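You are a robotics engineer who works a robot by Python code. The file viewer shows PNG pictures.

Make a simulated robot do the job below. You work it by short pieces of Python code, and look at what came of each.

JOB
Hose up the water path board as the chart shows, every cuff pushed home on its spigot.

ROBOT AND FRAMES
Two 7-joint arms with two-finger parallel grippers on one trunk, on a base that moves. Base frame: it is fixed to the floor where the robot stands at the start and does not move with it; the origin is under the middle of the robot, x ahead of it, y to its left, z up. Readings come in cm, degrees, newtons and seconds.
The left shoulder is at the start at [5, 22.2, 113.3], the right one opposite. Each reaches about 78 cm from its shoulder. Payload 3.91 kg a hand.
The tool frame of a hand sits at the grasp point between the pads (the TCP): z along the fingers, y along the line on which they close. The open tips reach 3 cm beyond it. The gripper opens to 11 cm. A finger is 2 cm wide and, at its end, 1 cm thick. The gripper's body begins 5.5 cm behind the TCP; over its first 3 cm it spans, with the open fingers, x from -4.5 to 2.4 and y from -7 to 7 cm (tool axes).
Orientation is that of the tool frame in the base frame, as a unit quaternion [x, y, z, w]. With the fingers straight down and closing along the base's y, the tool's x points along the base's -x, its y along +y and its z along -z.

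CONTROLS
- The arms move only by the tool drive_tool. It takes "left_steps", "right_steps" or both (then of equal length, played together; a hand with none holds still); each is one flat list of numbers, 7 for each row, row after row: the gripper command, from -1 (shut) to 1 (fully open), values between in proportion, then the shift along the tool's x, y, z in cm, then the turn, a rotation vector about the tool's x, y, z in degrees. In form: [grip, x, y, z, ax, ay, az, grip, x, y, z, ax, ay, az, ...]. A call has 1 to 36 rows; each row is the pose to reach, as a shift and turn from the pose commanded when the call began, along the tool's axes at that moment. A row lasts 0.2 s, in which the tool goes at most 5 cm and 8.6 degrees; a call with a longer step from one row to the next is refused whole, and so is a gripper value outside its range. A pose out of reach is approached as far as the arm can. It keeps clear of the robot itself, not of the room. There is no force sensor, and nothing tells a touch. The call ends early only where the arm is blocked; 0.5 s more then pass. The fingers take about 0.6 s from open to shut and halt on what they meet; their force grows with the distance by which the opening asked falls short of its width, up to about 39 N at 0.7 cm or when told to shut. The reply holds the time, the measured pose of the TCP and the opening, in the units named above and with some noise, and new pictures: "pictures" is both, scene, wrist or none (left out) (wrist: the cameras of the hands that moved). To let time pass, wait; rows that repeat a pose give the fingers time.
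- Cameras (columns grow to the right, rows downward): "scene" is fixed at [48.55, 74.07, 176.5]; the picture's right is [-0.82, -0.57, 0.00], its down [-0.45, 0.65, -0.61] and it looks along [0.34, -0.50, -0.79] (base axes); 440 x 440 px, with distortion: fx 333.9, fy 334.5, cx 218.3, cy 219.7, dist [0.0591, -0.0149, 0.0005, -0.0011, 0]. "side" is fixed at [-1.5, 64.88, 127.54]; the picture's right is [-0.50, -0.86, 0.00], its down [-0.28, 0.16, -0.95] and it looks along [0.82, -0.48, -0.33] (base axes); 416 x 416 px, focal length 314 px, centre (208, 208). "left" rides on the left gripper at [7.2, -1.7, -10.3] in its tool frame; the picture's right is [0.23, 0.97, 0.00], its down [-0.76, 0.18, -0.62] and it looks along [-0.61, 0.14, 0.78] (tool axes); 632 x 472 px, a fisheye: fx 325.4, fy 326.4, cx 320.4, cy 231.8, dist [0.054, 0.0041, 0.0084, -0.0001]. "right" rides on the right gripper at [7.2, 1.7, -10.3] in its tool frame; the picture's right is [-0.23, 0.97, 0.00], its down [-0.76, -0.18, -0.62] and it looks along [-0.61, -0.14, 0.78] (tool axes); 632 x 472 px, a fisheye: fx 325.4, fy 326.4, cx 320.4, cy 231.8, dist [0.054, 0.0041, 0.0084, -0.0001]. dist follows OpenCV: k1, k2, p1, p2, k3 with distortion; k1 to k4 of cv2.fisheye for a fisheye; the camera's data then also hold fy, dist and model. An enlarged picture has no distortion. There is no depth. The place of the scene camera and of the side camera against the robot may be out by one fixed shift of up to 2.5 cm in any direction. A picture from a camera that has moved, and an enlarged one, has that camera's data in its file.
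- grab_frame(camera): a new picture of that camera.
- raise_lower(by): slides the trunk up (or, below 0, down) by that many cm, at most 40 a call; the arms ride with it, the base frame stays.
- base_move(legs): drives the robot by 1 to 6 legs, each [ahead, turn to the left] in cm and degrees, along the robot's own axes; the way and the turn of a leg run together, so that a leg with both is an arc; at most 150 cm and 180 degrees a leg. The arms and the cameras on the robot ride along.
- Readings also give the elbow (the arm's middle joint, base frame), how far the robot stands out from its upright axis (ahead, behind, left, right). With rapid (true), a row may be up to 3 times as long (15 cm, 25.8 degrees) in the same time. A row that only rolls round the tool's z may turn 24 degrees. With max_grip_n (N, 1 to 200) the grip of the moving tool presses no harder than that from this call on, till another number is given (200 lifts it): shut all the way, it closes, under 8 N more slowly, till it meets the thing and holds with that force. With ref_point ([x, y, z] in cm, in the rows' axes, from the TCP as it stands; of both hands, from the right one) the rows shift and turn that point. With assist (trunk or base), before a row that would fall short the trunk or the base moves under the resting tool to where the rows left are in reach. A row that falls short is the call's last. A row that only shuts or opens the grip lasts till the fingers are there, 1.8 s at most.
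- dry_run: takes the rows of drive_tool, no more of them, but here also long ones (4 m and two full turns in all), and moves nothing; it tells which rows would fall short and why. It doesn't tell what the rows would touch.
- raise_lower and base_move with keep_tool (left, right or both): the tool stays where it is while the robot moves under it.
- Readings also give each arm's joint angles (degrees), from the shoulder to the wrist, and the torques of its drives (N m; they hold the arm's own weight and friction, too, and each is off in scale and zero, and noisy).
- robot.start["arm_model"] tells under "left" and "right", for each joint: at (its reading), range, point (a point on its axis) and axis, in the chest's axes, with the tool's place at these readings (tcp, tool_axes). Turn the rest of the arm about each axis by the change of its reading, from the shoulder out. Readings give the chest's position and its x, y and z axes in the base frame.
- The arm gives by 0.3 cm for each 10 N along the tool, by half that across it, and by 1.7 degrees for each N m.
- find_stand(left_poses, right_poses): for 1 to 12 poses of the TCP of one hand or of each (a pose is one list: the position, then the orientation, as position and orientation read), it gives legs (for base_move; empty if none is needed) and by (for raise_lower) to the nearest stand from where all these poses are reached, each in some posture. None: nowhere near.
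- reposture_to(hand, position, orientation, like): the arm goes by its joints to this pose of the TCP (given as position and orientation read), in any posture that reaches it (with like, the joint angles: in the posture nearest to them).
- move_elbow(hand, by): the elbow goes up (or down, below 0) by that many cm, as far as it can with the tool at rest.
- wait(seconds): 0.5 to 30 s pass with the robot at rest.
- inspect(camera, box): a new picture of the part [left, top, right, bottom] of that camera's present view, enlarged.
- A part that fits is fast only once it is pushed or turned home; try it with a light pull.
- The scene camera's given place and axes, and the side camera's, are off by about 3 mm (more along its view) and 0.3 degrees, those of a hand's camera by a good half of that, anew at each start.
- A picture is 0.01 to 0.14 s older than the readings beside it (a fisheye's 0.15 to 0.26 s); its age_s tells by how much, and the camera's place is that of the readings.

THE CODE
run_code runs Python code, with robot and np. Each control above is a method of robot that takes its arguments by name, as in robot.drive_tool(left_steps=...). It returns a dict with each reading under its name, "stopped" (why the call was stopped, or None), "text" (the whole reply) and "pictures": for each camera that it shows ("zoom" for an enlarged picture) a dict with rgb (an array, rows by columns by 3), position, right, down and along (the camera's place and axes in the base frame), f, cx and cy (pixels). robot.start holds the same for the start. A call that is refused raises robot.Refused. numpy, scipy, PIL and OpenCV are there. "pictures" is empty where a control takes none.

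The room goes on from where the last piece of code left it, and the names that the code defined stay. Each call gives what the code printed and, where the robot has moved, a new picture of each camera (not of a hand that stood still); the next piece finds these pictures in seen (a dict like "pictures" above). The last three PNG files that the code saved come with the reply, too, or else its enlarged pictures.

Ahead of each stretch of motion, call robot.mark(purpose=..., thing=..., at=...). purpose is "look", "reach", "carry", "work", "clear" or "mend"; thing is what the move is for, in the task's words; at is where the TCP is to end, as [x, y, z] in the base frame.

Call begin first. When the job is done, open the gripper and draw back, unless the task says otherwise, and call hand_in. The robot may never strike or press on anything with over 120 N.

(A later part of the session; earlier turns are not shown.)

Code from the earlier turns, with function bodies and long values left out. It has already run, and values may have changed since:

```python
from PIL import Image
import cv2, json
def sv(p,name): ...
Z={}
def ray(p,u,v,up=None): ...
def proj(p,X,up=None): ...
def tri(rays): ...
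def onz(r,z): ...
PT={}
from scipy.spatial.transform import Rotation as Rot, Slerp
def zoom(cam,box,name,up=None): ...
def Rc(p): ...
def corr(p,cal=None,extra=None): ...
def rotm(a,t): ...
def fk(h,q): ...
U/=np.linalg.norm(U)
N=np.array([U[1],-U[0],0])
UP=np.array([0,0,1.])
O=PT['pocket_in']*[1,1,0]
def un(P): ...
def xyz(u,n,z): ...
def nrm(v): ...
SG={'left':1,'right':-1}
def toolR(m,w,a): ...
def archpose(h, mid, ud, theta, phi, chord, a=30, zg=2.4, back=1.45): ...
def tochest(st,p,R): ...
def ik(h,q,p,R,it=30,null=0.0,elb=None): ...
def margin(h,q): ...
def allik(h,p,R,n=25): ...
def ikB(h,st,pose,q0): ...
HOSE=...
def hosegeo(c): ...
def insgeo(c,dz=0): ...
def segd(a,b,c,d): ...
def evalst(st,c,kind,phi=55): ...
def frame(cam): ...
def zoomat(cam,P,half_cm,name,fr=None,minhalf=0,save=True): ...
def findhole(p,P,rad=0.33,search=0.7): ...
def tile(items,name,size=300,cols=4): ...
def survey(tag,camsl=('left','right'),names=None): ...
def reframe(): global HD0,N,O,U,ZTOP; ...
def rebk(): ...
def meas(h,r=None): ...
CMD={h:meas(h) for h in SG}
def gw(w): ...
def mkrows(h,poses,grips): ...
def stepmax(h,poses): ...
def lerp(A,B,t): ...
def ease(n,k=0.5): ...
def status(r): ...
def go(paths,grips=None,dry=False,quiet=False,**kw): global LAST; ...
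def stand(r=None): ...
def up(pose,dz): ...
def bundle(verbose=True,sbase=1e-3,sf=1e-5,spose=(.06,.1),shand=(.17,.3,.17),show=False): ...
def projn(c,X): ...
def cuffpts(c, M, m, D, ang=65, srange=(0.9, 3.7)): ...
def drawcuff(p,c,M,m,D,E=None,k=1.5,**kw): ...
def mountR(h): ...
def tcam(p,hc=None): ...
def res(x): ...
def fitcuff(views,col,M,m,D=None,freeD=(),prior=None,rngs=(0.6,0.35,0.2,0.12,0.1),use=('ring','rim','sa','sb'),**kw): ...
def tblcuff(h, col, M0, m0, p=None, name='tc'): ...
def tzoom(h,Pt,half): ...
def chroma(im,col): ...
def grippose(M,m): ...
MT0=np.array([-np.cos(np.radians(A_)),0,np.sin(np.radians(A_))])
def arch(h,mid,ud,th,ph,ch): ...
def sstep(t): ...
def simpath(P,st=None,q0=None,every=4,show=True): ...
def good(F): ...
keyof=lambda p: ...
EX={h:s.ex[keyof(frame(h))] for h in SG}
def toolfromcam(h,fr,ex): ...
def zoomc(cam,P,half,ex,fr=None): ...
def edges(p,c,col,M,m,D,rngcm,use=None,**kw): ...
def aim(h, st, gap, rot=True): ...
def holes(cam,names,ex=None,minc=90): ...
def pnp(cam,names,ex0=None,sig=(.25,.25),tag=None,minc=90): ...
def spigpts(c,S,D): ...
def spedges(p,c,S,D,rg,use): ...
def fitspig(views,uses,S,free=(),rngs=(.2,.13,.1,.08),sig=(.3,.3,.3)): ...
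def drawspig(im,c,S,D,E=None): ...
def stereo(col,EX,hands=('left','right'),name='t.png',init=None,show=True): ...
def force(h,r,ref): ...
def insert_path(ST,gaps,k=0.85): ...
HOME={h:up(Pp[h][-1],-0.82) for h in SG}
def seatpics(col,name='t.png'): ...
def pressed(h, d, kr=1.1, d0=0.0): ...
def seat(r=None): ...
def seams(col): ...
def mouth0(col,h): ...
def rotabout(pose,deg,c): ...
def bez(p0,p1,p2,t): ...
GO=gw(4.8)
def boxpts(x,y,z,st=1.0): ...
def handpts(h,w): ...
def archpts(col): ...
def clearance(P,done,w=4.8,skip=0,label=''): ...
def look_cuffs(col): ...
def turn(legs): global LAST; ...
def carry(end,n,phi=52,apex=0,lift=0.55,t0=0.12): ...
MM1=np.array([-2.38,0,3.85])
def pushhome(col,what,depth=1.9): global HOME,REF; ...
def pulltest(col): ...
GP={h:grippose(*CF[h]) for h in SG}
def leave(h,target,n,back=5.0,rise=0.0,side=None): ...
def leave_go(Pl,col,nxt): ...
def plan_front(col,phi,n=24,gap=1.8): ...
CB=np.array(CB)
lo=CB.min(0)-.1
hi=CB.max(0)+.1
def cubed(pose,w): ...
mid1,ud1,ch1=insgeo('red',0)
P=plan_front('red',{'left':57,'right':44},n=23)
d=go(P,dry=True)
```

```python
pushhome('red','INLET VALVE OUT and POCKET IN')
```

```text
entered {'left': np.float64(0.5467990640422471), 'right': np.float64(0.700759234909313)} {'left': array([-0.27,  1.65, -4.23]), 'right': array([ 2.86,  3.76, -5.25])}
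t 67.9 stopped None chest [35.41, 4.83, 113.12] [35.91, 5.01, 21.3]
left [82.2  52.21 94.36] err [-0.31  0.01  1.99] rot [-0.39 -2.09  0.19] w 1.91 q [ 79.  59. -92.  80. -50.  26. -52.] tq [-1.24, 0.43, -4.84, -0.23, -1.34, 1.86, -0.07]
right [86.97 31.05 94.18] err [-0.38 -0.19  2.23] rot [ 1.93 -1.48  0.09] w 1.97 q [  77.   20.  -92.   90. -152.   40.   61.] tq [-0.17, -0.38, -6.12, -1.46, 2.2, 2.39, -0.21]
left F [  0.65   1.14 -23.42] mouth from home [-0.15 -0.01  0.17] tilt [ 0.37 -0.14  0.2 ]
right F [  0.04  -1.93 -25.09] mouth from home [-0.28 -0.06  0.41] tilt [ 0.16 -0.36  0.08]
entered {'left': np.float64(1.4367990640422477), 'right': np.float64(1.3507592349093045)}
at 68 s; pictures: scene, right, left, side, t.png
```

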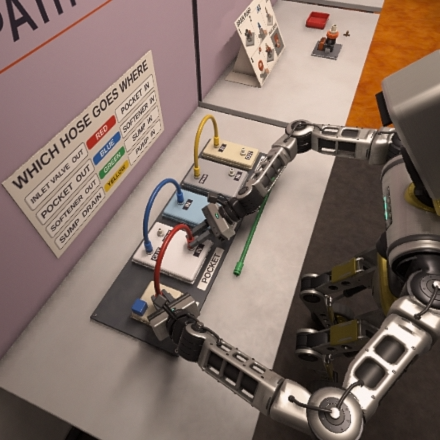

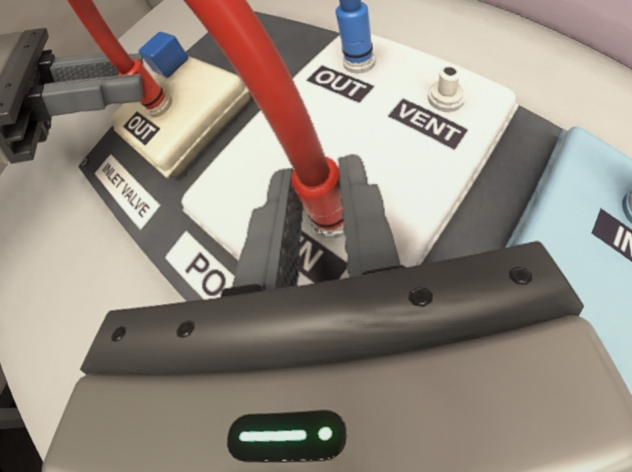

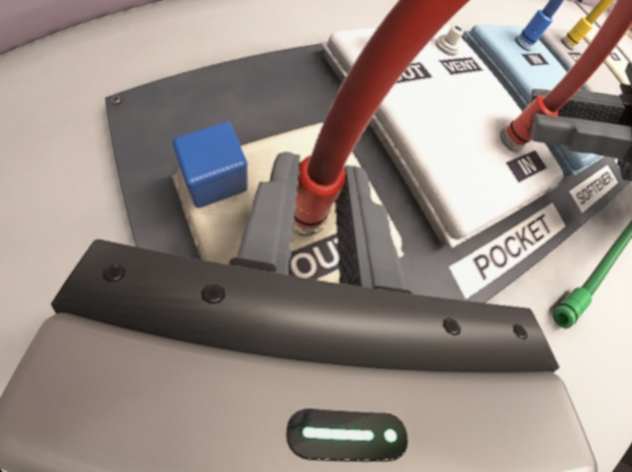

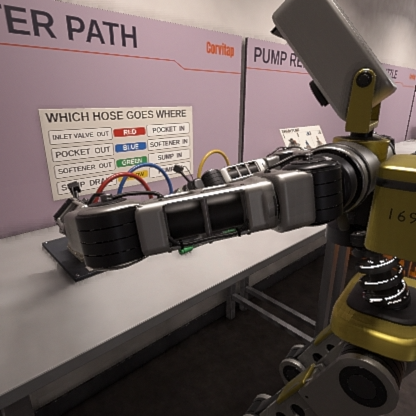

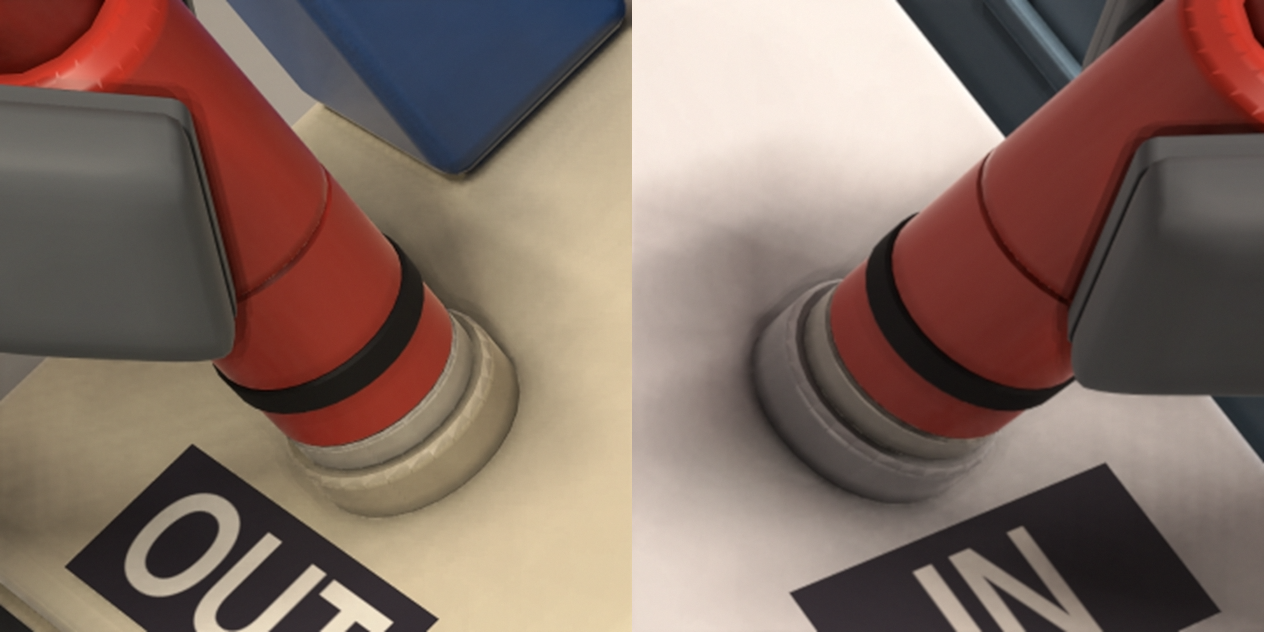

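```python
pulltest('red')
CF={h:mouth0('green',h) for h in SG}; GP={h:grippose(*CF[h]) for h in SG}
def leave2(h,target,n,c1off,c2off,back=5.0):
    p,R=up(HOME[h],0.1); P=[(p,R),(p,R)]+[(p-R[:,2]*d,R) for d in(0.6,2.4,back)]
    A=P[-1]; c1=A[0]-R[:,2]*5+c1off; c2=target[0]+UP*7+c2off
    for i in range(1,n+1):
        t=i/n; s_=0.5*(1-(1-t)**1.35)+0.5*sstep(t); q=(1-s_)**3*A[0]+3*s_*(1-s_)**2*c1+3*s_**2*(1-s_)*c2+s_**3*target[0]
        tr=min(1,t/0.92); P.append((q,lerp(A,target,0.6*tr+0.4*sstep(tr))[1]))
    return P
Pl={'left':leave2('left',up(GP['left'],4),18,-5*N,-2*N),'right':leave2('right',up(GP['right'],4),18,-3*N,-1*N)}
for h in SG: print(h,np.array([un(p[0]+p[1][:,2]*3) for p in Pl[h][3::2]]).round(1).tolist())
print(simpath(Pl)); clearance(Pl,['yellow','blue','red'],skip=4,w=4.4); print([round(cubed(p,w),1) for p,w in zip(Pl['left'][:6],[2,3,3,3,4.4,4.4])])
go(Pl,{h:[-1]+[GO]*(len(Pl[h])-1) for h in SG},dry=True)
```

```text
left F [-1.83  3.3   5.  ] mouth from home [-0.17 -0.01  0.17] tilt [-0.15  0.58 -0.06]
right F [2.51 1.79 7.53] mouth from home [-0.35 -0.01  0.36] tilt [-0.37  0.65 -0.21]
rose {'left': np.float64(0.02), 'right': np.float64(-0.01)}
left [[19.8, -1.4, 94.1], [21.2, -4.4, 95.5], [20.5, -7.0, 95.8], [17.9, -9.8, 95.8], [13.6, -12.2, 95.6], [8.5, -14.0, 94.9], [3.8, -15.1, 93.8], [0.6, -15.6, 92.4], [-0.9, -15.6, 90.9], [-1.1, -15.3, 89.8]]
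right [[-1.2, -1.0, 93.9], [-3.4, -3.4, 95.3], [-6.0, -5.4, 95.6], [-10.7, -7.7, 95.7], [-17.3, -9.9, 95.4], [-24.7, -11.8, 94.8], [-31.3, -13.2, 93.7], [-36.0, -14.0, 92.4], [-38.6, -14.2, 90.9], [-39.4, -14.2, 89.8]]
left 3 [ 77.  64. -88.  85. -54.  29. -48.] 0.0 [20. 48. -3.]
left 7 [ 84.  71. -87.  95. -70.  43. -38.] 0.0 [16. 50. -1.]
left 11 [ 91.  63. -88. 109. -91.  67. -20.] 0.0 [20. 48.  0.]
left 15 [100.  36. -97. 108. -93.  88. -10.] 0.0 [30. 38.  4.]
left 19 [ 104.   11. -111.   93.  -86.   94.  -15.] 0.0 [34. 26.  7.]
right 3 [  74.   24.  -86.   97. -151.   46.   57.] 0.0 [ 32. -32.  -7.]
right 7 [  83.   31.  -87.  109. -131.   56.   44.] 0.0 [ 31. -36.  -3.]
right 11 [  94.   43.  -91.  116. -103.   71.   19.] 0.0 [ 28. -41.   2.]
right 15 [102.  53. -99. 119. -92.  89.  -4.] 0.0 [ 24. -45.   4.]
right 19 [ 105.   50. -113.  116.  -95.   99.  -16.] 0.0 [ 25. -44.   5.]
{'left': (20, array([ 104.34,    4.5 , -116.39,   88.13,  -83.83,   94.37,  -19.22])), 'right': (13, array([ 106.05,   46.02, -118.86,  113.86,  -95.34,   98.66,  -16.91]))}
 left spigots 5.2@4 arches 2.9@4 floor 4.1@22
 right spigots 5.0@4 arches 2.8@4 floor 4.1@22
[np.float64(1.2), np.float64(0.7), np.float64(1.1), np.float64(2.7), np.float64(4.6), np.float64(5.6)]
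{'left': array([2.9, 7.4]), 'right': array([3.5, 7.1])}
every row is in reach
at 69 s; pictures: scene, side, t.png
```

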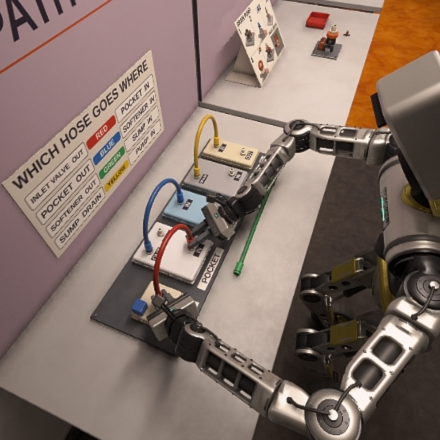

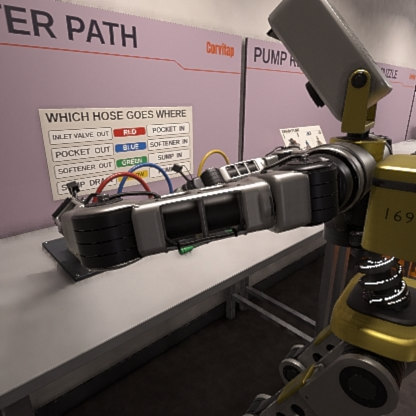

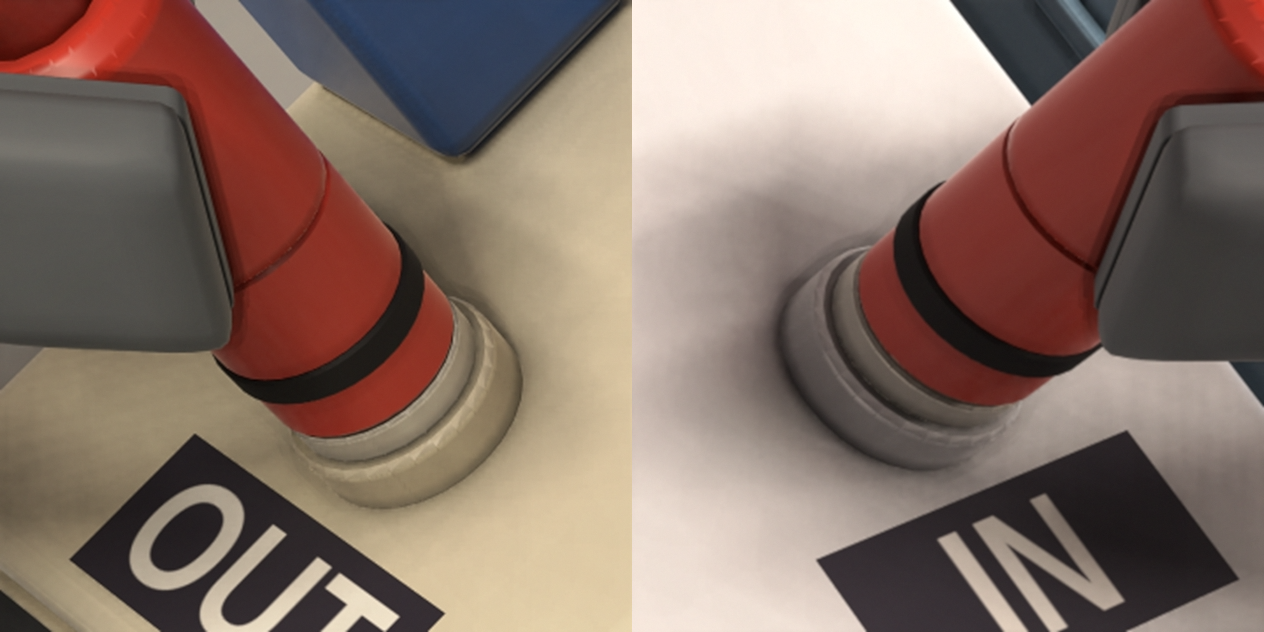

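```python
GO=gw(4.4)
robot.mark(purpose='clear',thing='red hose',at=[round(float(v),1) for v in Pl['right'][4][0]])
r=go({h:Pl[h][:5] for h in SG},{'left':[-1,gw(3.0),gw(3.0),gw(3.0),GO],'right':[-1]+[GO]*4},quiet=True)
if not r['stopped']:
    robot.mark(purpose='reach',thing='green hose, both cuffs',at=[round(float(v),1) for v in GP['right'][0]])
    r=go({h:Pl[h][5:] for h in SG}); look_cuffs('green')
```

```text
t 74.7 stopped None chest [35.84, 5.16, 113.27] [35.91, 5.0, 21.3]
left [73.82 27.18 92.  ] err [-0.1  -0.07 -0.09] rot [ 0.08  0.42 -0.27] w 4.41 q [ 104.    5. -116.   88.  -84.   95.  -20.] tq [12.86, 1.12, 4.61, -1.03, -0.16, 0.38, 0.05]
right [81.98 -7.17 92.18] err [-0.19 -0.08  0.09] rot [ 0.08  0.37 -0.23] w 4.33 q [ 103.   47. -115.  114.  -96.  101.  -17.] tq [8.91, -1.38, 6.11, -0.27, -0.13, 0.64, 0.02]
left mouth [  1.39 -15.33  85.83] moved [-0.04  0.1  -0.09] dir -1.7 0.005 68
right mouth [-41.98 -14.12  85.81] moved [-0.03 -0.18 -0.11] dir 1.5 0.004 58
at 75 s; pictures: scene, right, left, side, t.png
```

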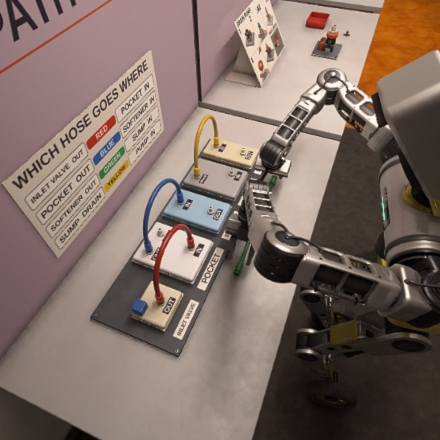

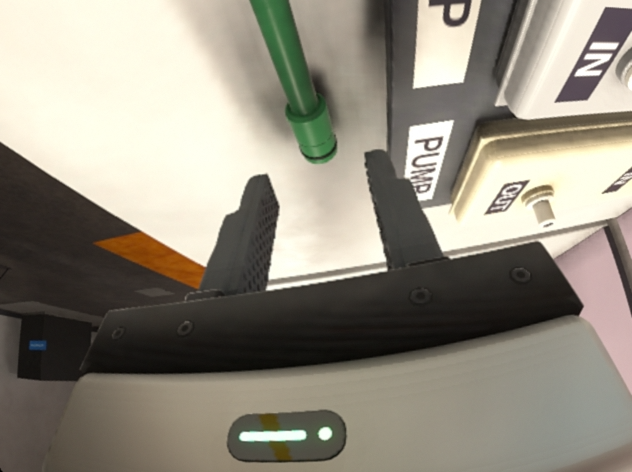

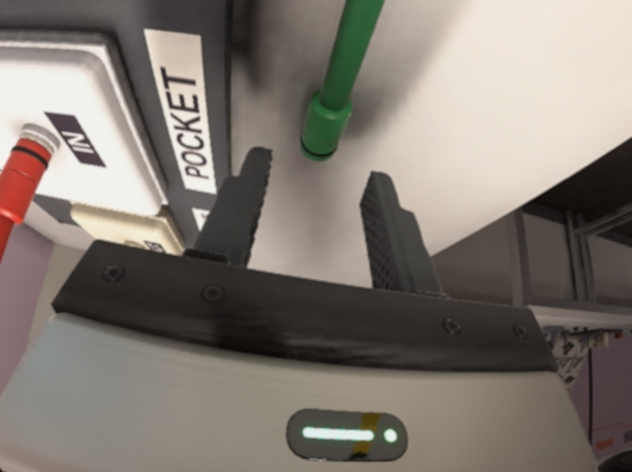

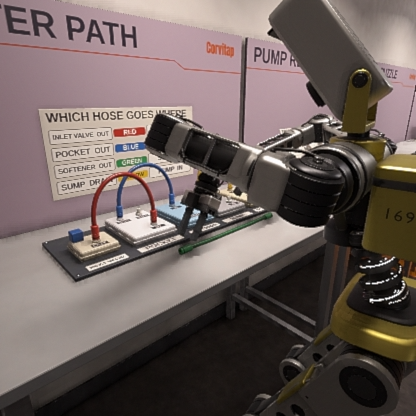

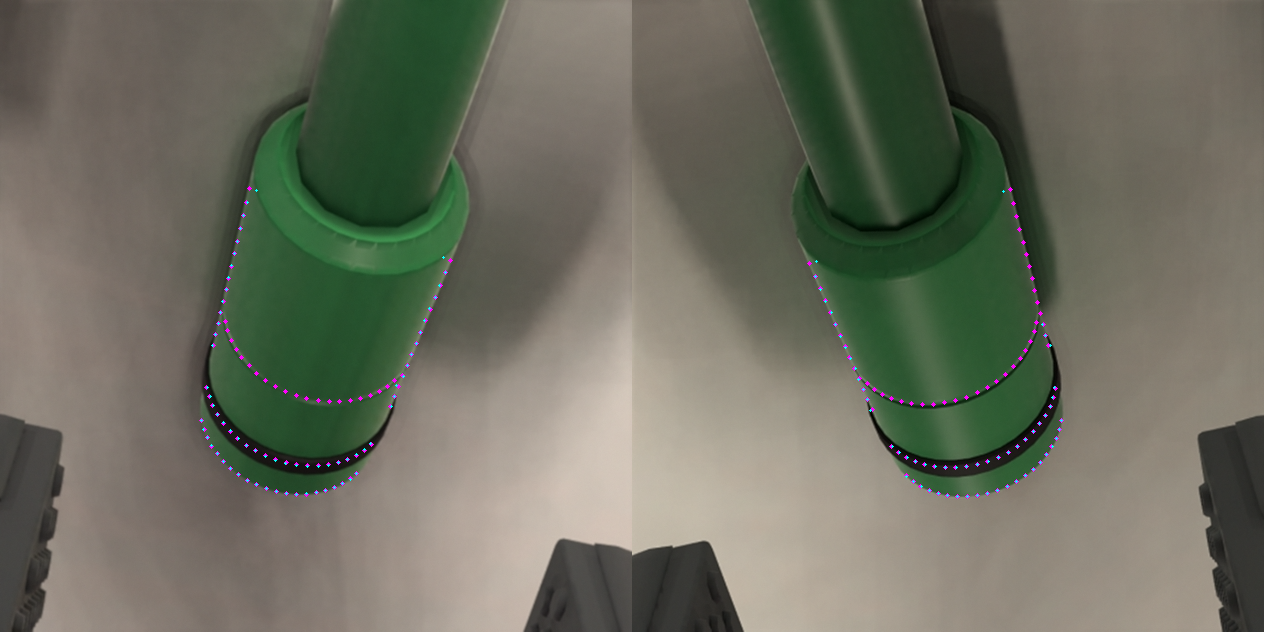

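```python
GP['left']=up(GP['left'],0.12); GP['right']=up(GP['right'],0.06)
r=go({h:[lerp(CMD[h],GP[h],t) for t in(.25,.6,.87,1,1,1)] for h in SG},{h:[gw(4.0),gw(3.8),gw(3.6),gw(3.2),gw(2.6),-1] for h in SG})
for phi in({'left':50,'right':50},{'left':53,'right':53}):
    P=plan_front('green',phi,n=21); print(phi,simpath(P,show=False)); clearance(P,['yellow','blue','red'],w=2,skip=2); clearance({h:[up(P[h][-1],-3.5)] for h in SG},['yellow','blue','red'],label='seated',w=4.4)
P=plan_front('green',50,n=21)
for h in SG: print(h,np.array([un(p[0]+p[1]@MM1) for p in P[h][2::3]]).round(1).tolist())
go(P,dry=True)
```

```text
t 76.8 stopped None chest [35.84, 5.13, 113.19] [35.91, 5.01, 21.3]
left [73.74 27.38 88.16] err [-0.15  0.02  0.05] rot [ 0.26  0.28 -0.34] w 1.96 q [  99.    4. -118.   87.  -88.   92.  -18.] tq [12.88, 0.49, 4.41, -0.94, -0.11, 0.4, 0.0]
right [81.83 -7.22 88.11] err [-0.32  0.04  0.07] rot [-0.1   0.37  0.  ] w 1.97 q [  99.   46. -118.  112. -100.   96.  -16.] tq [8.74, -0.66, 5.88, -0.05, -0.13, 0.72, -0.04]
{'left': 50, 'right': 50} {'left': (22, array([  76.08,   23.76,  -83.41,   93.6 , -131.45,   36.68,   33.8 ])), 'right': (17, array([  74.77,   78.02,  -84.93,  112.76, -107.11,   22.58,   11.87]))}
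 left spigots 3.4@20 arches 4.3@16 floor 5.8@20
 right spigots 3.4@20 arches 10.3@20 floor 5.8@20
seated left spigots 1.6@0 arches 4.7@0 floor 2.3@0
seated right spigots 1.6@0 arches 10.3@0 floor 2.3@0
{'left': 53, 'right': 53} {'left': (22, array([  75.58,   23.13,  -83.09,   94.78, -136.81,   39.57,   39.81])), 'right': (17, array([  73.64,   77.9 ,  -83.85,  114.61, -117.7 ,   24.18,   23.58]))}
 left spigots 3.4@20 arches 4.7@16 floor 5.8@20
 right spigots 3.4@20 arches 10.4@20 floor 5.8@20
seated left spigots 1.6@0 arches 5.2@0 floor 2.3@0
seated right spigots 1.6@0 arches 10.4@0 floor 2.3@0
left [[1.4, -15.3, 92.0], [0.3, -13.9, 95.8], [-2.1, -10.9, 97.5], [-5.6, -7.3, 97.3], [-9.6, -3.7, 96.2], [-13.2, -1.0, 94.9], [-15.0, 0.1, 93.6]]
right [[-42.0, -14.1, 91.9], [-41.7, -12.8, 95.8], [-40.9, -10.2, 97.5], [-39.4, -6.8, 97.3], [-37.4, -3.5, 96.2], [-35.3, -1.0, 94.9], [-34.1, 0.0, 93.6]]
{'left': array([2.4, 6.6]), 'right': array([2.4, 6.7])}
every row is in reach
at 77 s; pictures: scene, right, left, side
```

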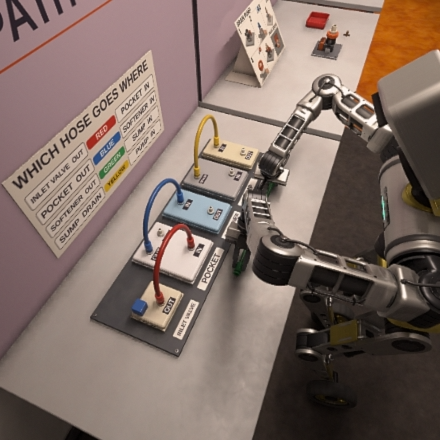

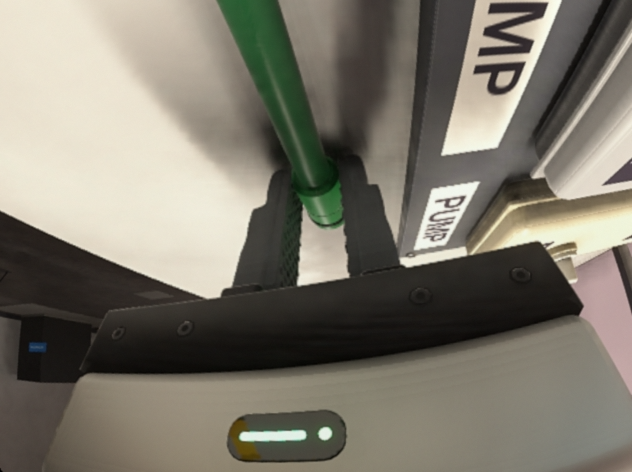

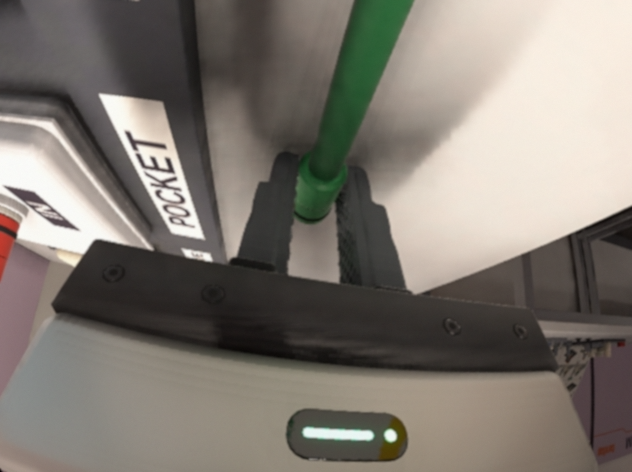

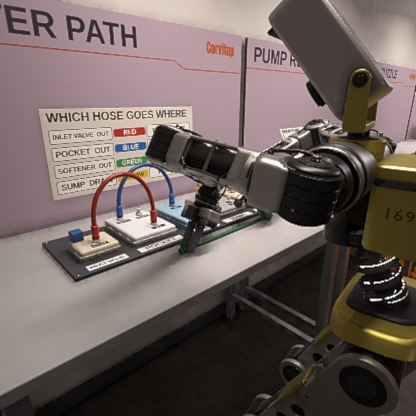

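```python
P=plan_front('green',52,n=21)
robot.mark(purpose='carry',thing='green hose to SOFTENER OUT and SUMP IN',at=[round(float(v),1) for v in P['right'][-1][0]])
r=go(P); it=[]
for h,nm in(('left',['sump_in','pump_out','pocket_vent']),('right',['soft_out','pocket_vent','pump_out'])):
    EX[h],i=pnp(h,nm,None,sig=(.2,.25),minc=60); it+=i
if it: tile(it,'h.png')
ST=stereo('green',EX,init={h:(MM1,MT0) for h in SG})
```

```text
t 81.4 stopped None chest [35.88, 5.16, 113.34] [35.91, 5.01, 21.3]
left [89.44 19.24 97.54] err [-0.03  0.04 -0.03] rot [-0.07 -0.01 -0.24] w 1.96 q [  81.   24.  -90.   94. -135.   34.   44.] tq [12.79, -1.11, 6.83, 1.12, -0.34, -0.7, -0.02]
right [93.77 -1.98 97.63] err [-0.13  0.06  0.06] rot [ 0.11 -0.03  0.  ] w 1.97 q [  92.   78. -105.  114. -117.   20.   25.] tq [7.15, -0.1, 7.3, 0.54, -0.01, -1.04, -0.14]
left pnp [-0.08  0.11  0.03  0.1   0.02 -0.01] {'sump_in': 0.0, 'pocket_vent': 0.0}
right pnp [ 0.12  0.11  0.08  0.03 -0.02 -0.1 ] {'soft_out': 0.0, 'pocket_vent': 0.0}
    left spigot in left shift [-0.01 -0.   -0.  ] 0.007 25
    left spigot in right shift [-0.  0.  0.] 0.006 52
left M-S [0.06 0.1  2.15] m [-0.  0. -1.] in tool [-2.23  0.01  3.9 ] [-0.87  0.    0.5 ] 0.008 77
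    right spigot in right shift [0.01 0.03 0.01] 0.01 20
    right spigot in left shift [-0.  0. -0.] 0.006 52
right M-S [-0.06 -0.01  1.93] m [-0.   -0.01 -1.  ] in tool [-2.4   0.02  3.82] [-0.87  0.    0.49] 0.005 84
at 81 s; pictures: scene, right, left, side, h.png, t.png
```

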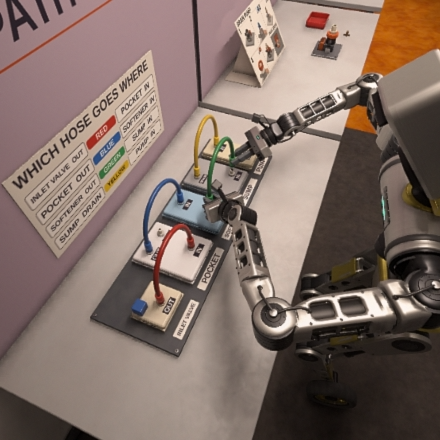

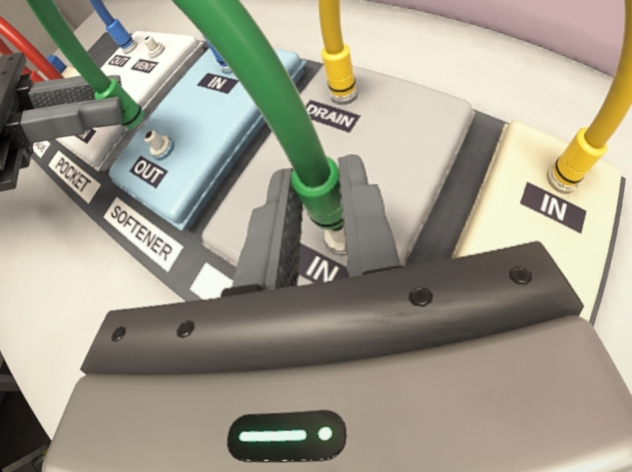

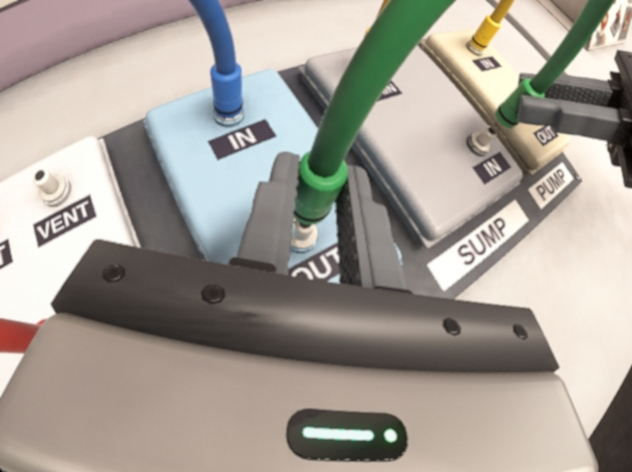

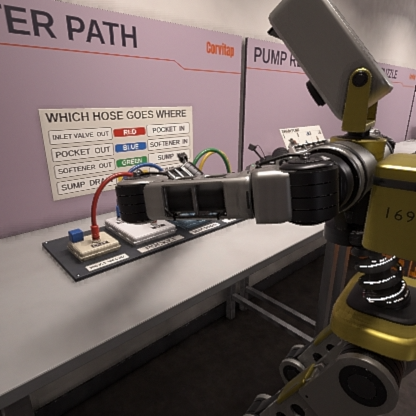

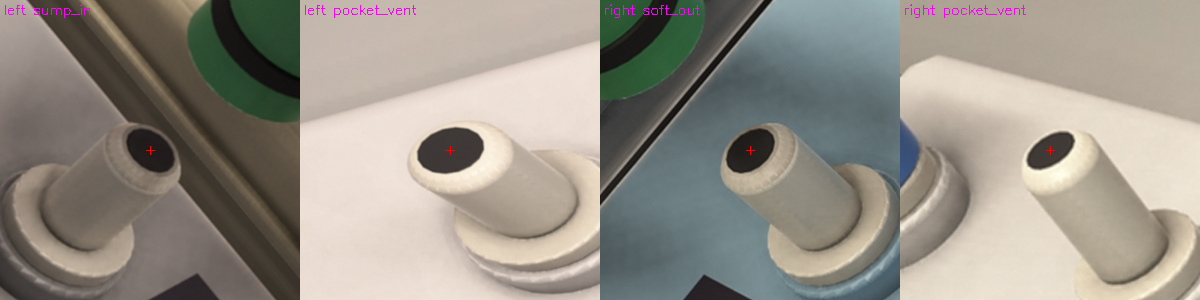

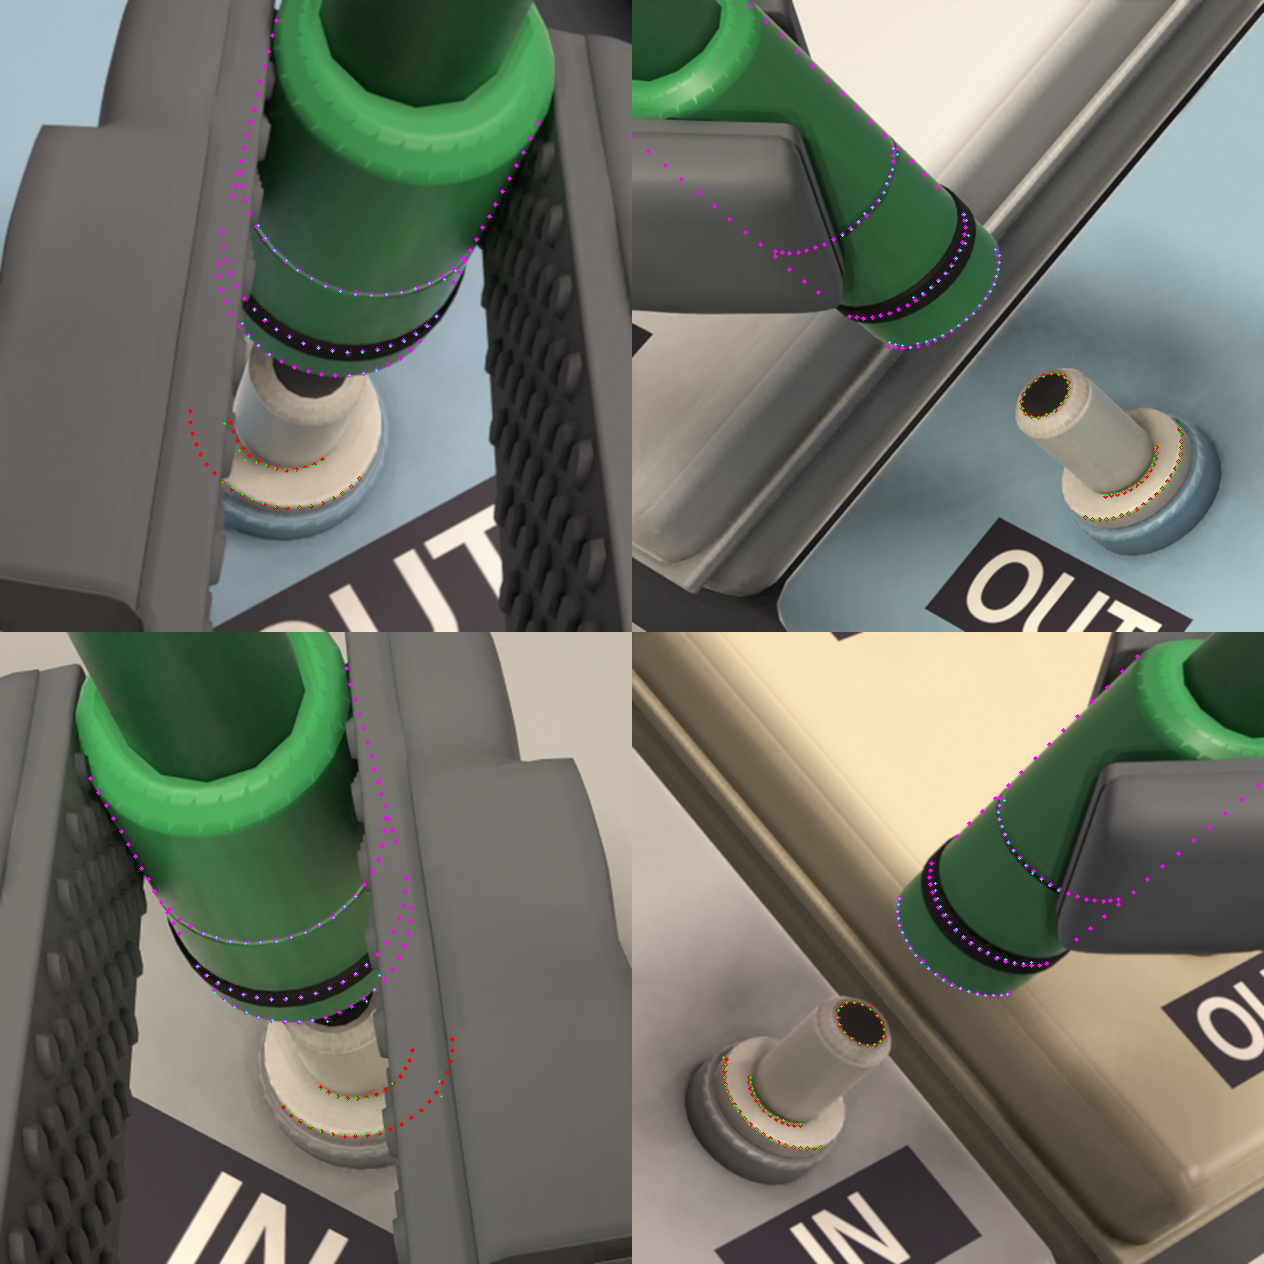

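```python
pushhome('green','SOFTENER OUT and SUMP IN')
```

```text
entered {'left': np.float64(0.49201945779219614), 'right': np.float64(0.5486269350104465)} {'left': array([-1.99,  0.83, -5.33]), 'right': array([-2.48, -1.65, -4.  ])}
t 84.5 stopped None chest [35.28, 5.14, 113.22] [35.91, 5.0, 21.3]
left [89.19 19.23 93.98] err [-0.36  0.18  2.  ] rot [-0.77 -2.47 -0.17] w 1.96 q [  77.   23.  -92.   92. -141.   32.   46.] tq [-1.39, -1.5, -6.7, 0.14, 1.88, 2.32, -0.06]
right [93.74 -1.96 94.15] err [-0.31 -0.04  1.96] rot [ 1.69 -1.96 -0.01] w 1.97 q [  86.   76. -105.  112. -129.   15.   34.] tq [-2.57, -2.51, -6.08, 0.5, 0.67, 3.92, -0.15]
left F [ -0.39  -3.2  -27.77] mouth from home [-0.19  0.12  0.2 ] tilt [ 0.16 -0.59 -0.17]
right F [  2.04   2.22 -28.32] mouth from home [-0.17  0.08  0.15] tilt [ 0.09 -0.61 -0.02]
entered {'left': np.float64(1.4120194577921978), 'right': np.float64(1.5486269350104465)}
at 85 s; pictures: scene, right, left, side, t.png
```

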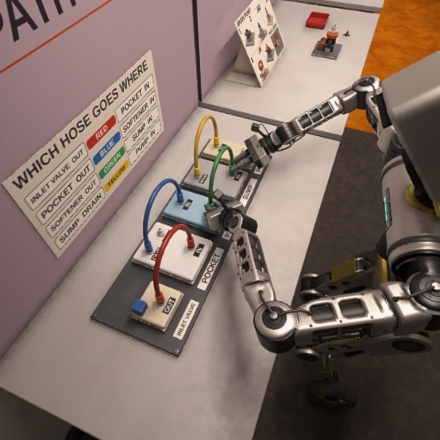

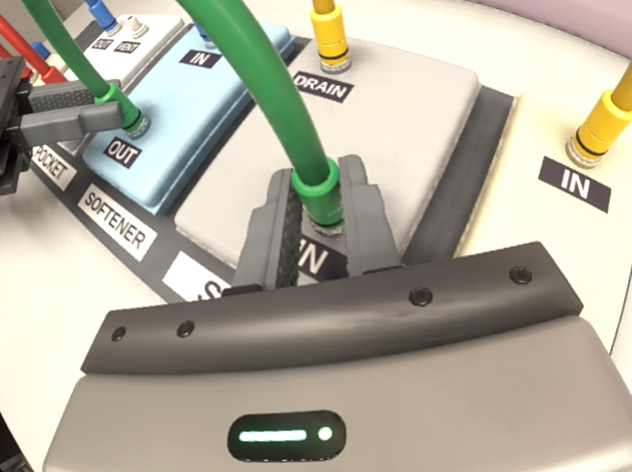

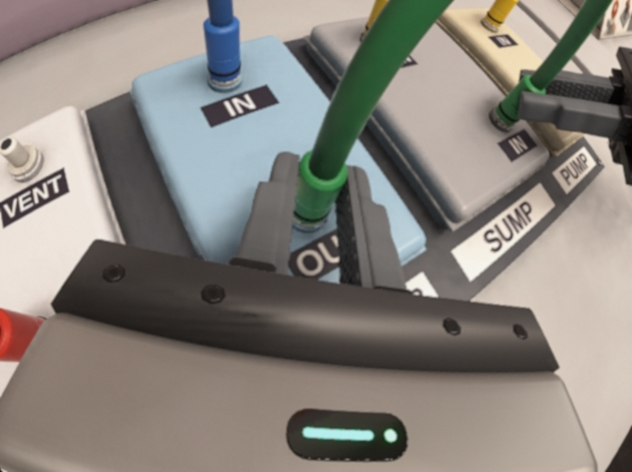

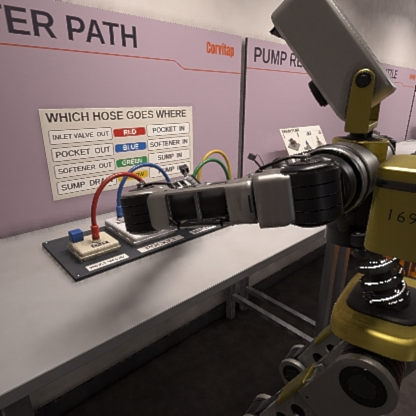

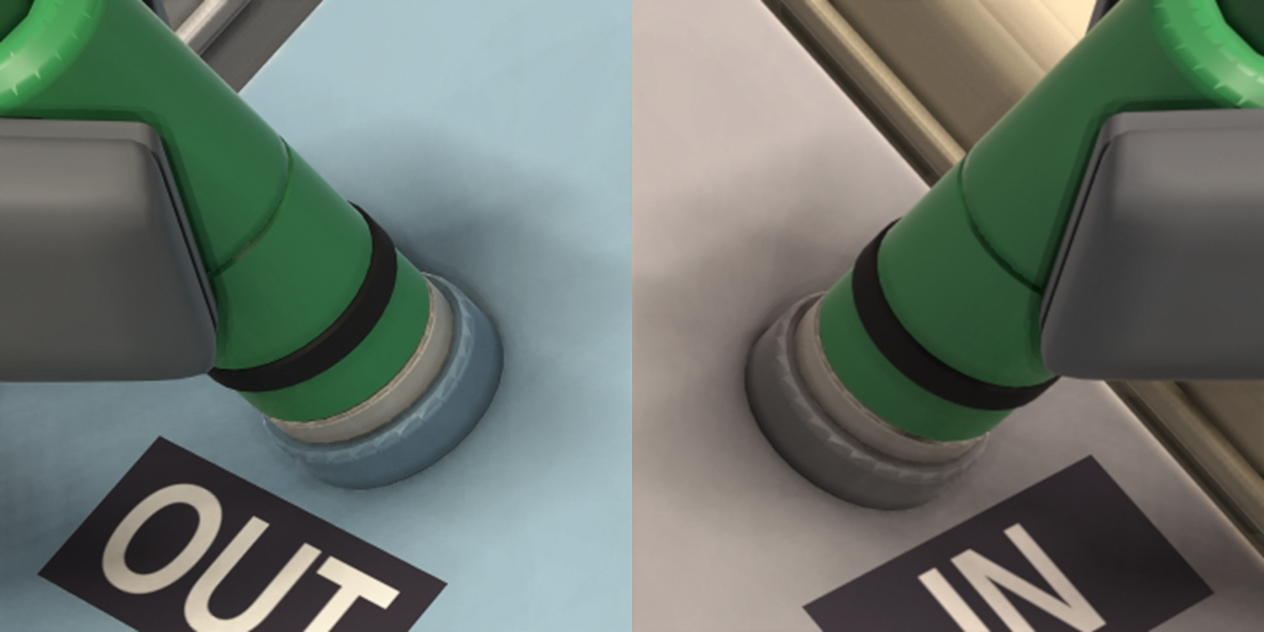

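```python
pulltest('green')
def seamview(items,name):
    ims=[]
    for cam,k in items:
        fr=frame(cam); uv=proj(corr(fr),PT[k]-UP*1.0); d=np.linalg.norm(PT[k]-fr['position']); hp=max(2.4/d*fr['f'],10); H,W=fr['rgb'].shape[:2]
        p=robot.inspect(camera=cam,box=[int(max(0,uv[0]-hp)),int(max(0,uv[1]-hp)),int(min(W,uv[0]+hp)),int(min(H,uv[1]+hp))])['pictures']['zoom']
        im=cv2.resize(np.asarray(p['rgb']).astype(np.uint8),(400,400),interpolation=cv2.INTER_AREA); cv2.putText(im,k,(4,18),cv2.FONT_HERSHEY_SIMPLEX,.6,(255,0,255),2); ims.append(im)
    while len(ims)%4: ims.append(np.zeros((400,400,3),np.uint8))
    Image.fromarray(np.vstack([np.hstack(ims[i:i+4]) for i in range(0,len(ims),4)])).save(name)
seamview([('right','sump_drain'),('right','pump_in'),('left','soft_in'),('right','pocket_out')],'h.png')
Pl={}
for h in SG:
    p,R=up(HOME[h],0.1); Pl[h]=[(p,R),(p,R)]+[(p-R[:,2]*d,R) for d in(0.6,2.4,5)]
    A=Pl[h][-1][0]; E=A-13*N+UP*8+U*SG[h]*5
    Pl[h]+=[(bez(A,A-R[:,2]*8,E,1-(1-t)**1.5),R) for t in np.arange(1,9)/8]
    print(h,un(E))
GR={h:[-1]+[GO]*4+list(np.linspace(GO,1,9)[1:]) for h in SG}
clearance(Pl,list(HOSE),skip=4,w=4.4); clearance(Pl,list(HOSE),skip=6,w=11); print(simpath(Pl,show=False)); go(Pl,GR,dry=True)
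```

```text
left F [-1.29  1.01  5.66] mouth from home [-0.26 -0.01  0.24] tilt [ 0.2   0.71 -0.2 ]
right F [0.65 0.47 6.97] mouth from home [-0.06 -0.06  0.19] tilt [-0.23  0.61 -0.18]
rose {'left': np.float64(0.09), 'right': np.float64(0.08)}
left [ -6.09 -18.11 104.48]
right [-43.05 -18.01 104.65]
 left spigots 5.0@4 arches 2.9@4 floor 4.7@4
 right spigots 5.1@4 arches 2.9@4 floor 4.9@4
 left spigots 7.5@6 arches 4.8@6 floor 7.5@6
 right spigots 6.3@6 arches 8.7@6 floor 7.7@6
{'left': (6, array([  72.08,   50.12,  -68.99,  138.03, -132.2 ,   56.58,   45.94])), 'right': (3, array([ 79.27, 120.08, -80.15, 140.95, -72.26,  27.07, -16.14]))}
{'left': array([2.9, 0. ]), 'right': array([2.9, 0. ])}
every row is in reach
at 86 s; pictures: scene, side, t.png, h.png
```

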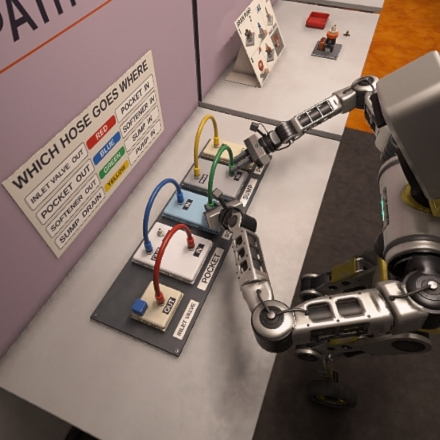

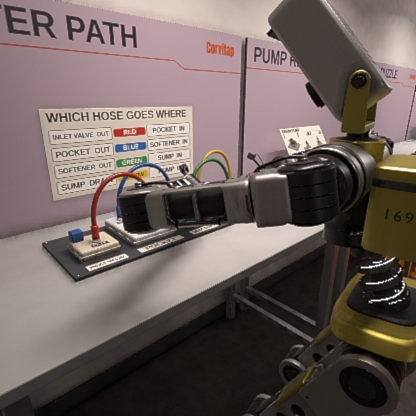

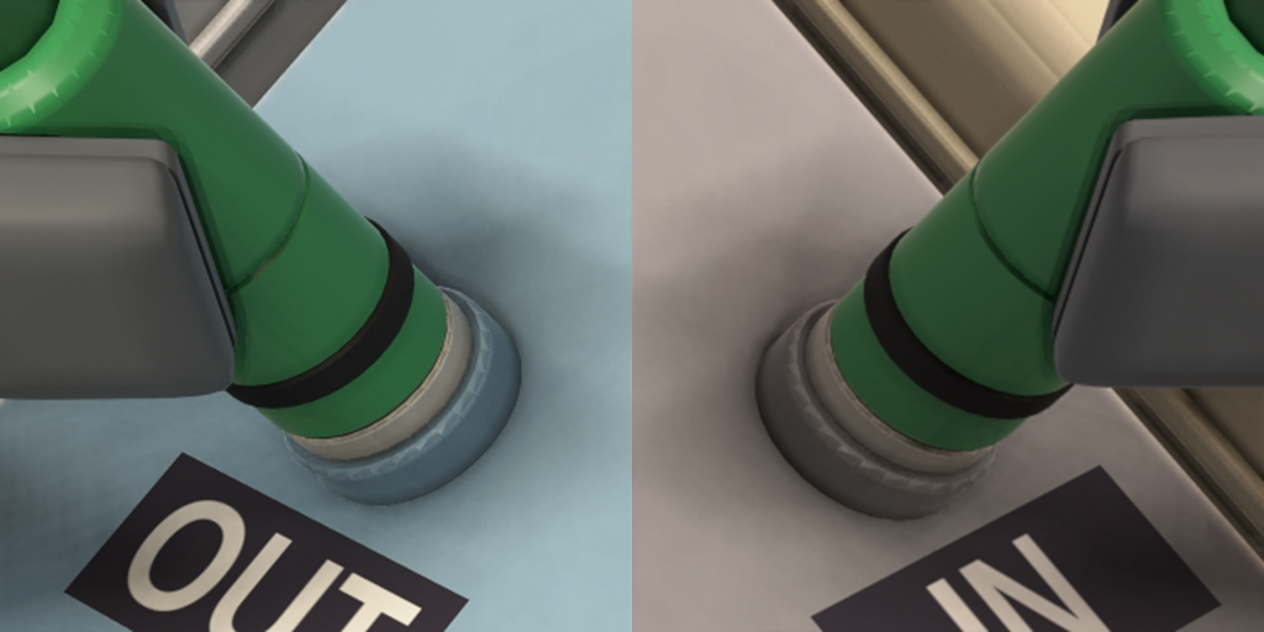

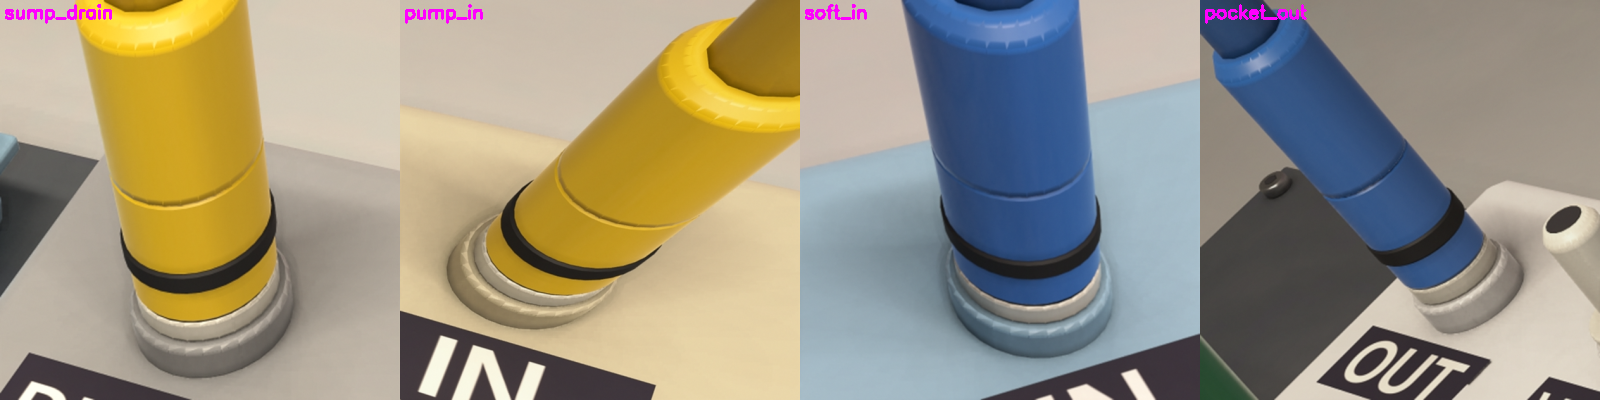

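```python
Pl={}
for h in SG:
    p,R=up(HOME[h],0.1); Pl[h]=[(p,R),(p,R)]+[(p-R[:,2]*d,R) for d in(0.6,2.4,5)]
    A=Pl[h][-1][0]; E=A-12*N+UP*7+U*SG[h]*6; hz=nrm(R[:,2]*[1,1,0]); ax=np.cross(UP,hz)
    Pl[h]+=[(bez(A,A-R[:,2]*8,E,1-(1-t)**1.5),Rot.from_rotvec(ax*np.radians(15*sstep(t))).as_matrix()@R) for t in np.arange(1,9)/8]
clearance(Pl,list(HOSE),skip=6,w=11); print(simpath(Pl,show=False)); d=go(Pl,GR,dry=True)
if 'every row is in reach' in d['text']:
    robot.mark(purpose='clear',thing='green hose and the board',at=[round(float(v),1) for v in Pl['right'][-1][0]])
    r=go(Pl,GR)
    zoom('scene',[100,100,290,340],'fin')
    seamview([('side','valve_out'),('scene','pocket_in'),('scene','pocket_out'),('scene','soft_in'),('left','soft_out'),('right','sump_in'),('scene','sump_drain'),('scene','pump_in')],'h.png')
```

```text
left spigots 7.2@6 arches 4.6@6 floor 7.3@6
 right spigots 6.1@6 arches 8.8@6 floor 7.5@6
{'left': (14, array([  85.2 ,   46.7 ,  -76.26,  129.96, -113.34,   63.7 ,   39.9 ])), 'right': (8, array([ 79.28, 111.28, -72.08, 135.8 , -78.6 ,  47.81,  -4.28]))}
{'left': array([2.9, 2.8]), 'right': array([2.9, 2.8])}
every row is in reach
t 88.9 stopped None chest [35.87, 5.03, 113.5] [35.91, 5.01, 21.3]
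left [ 72.46  24.56 103.58] err [-0.1   0.12  0.1 ] rot [0.11 0.21 0.11] w 10.94 q [  96.   48.  -88.  130. -112.   57.   44.] tq [9.11, -0.55, 5.42, -0.58, -0.38, -0.59, -0.05]
right [ 80.45 -13.59 103.67] err [-0.19  0.08  0.02] rot [-0.11 -0.04 -0.02] w 10.94 q [104. 111. -92. 136. -84.  56.  -2.] tq [1.94, -1.9, 5.56, -0.68, 0.08, -1.08, -0.12]
at 89 s; pictures: scene, right, left, side, fin.png, h.png
```

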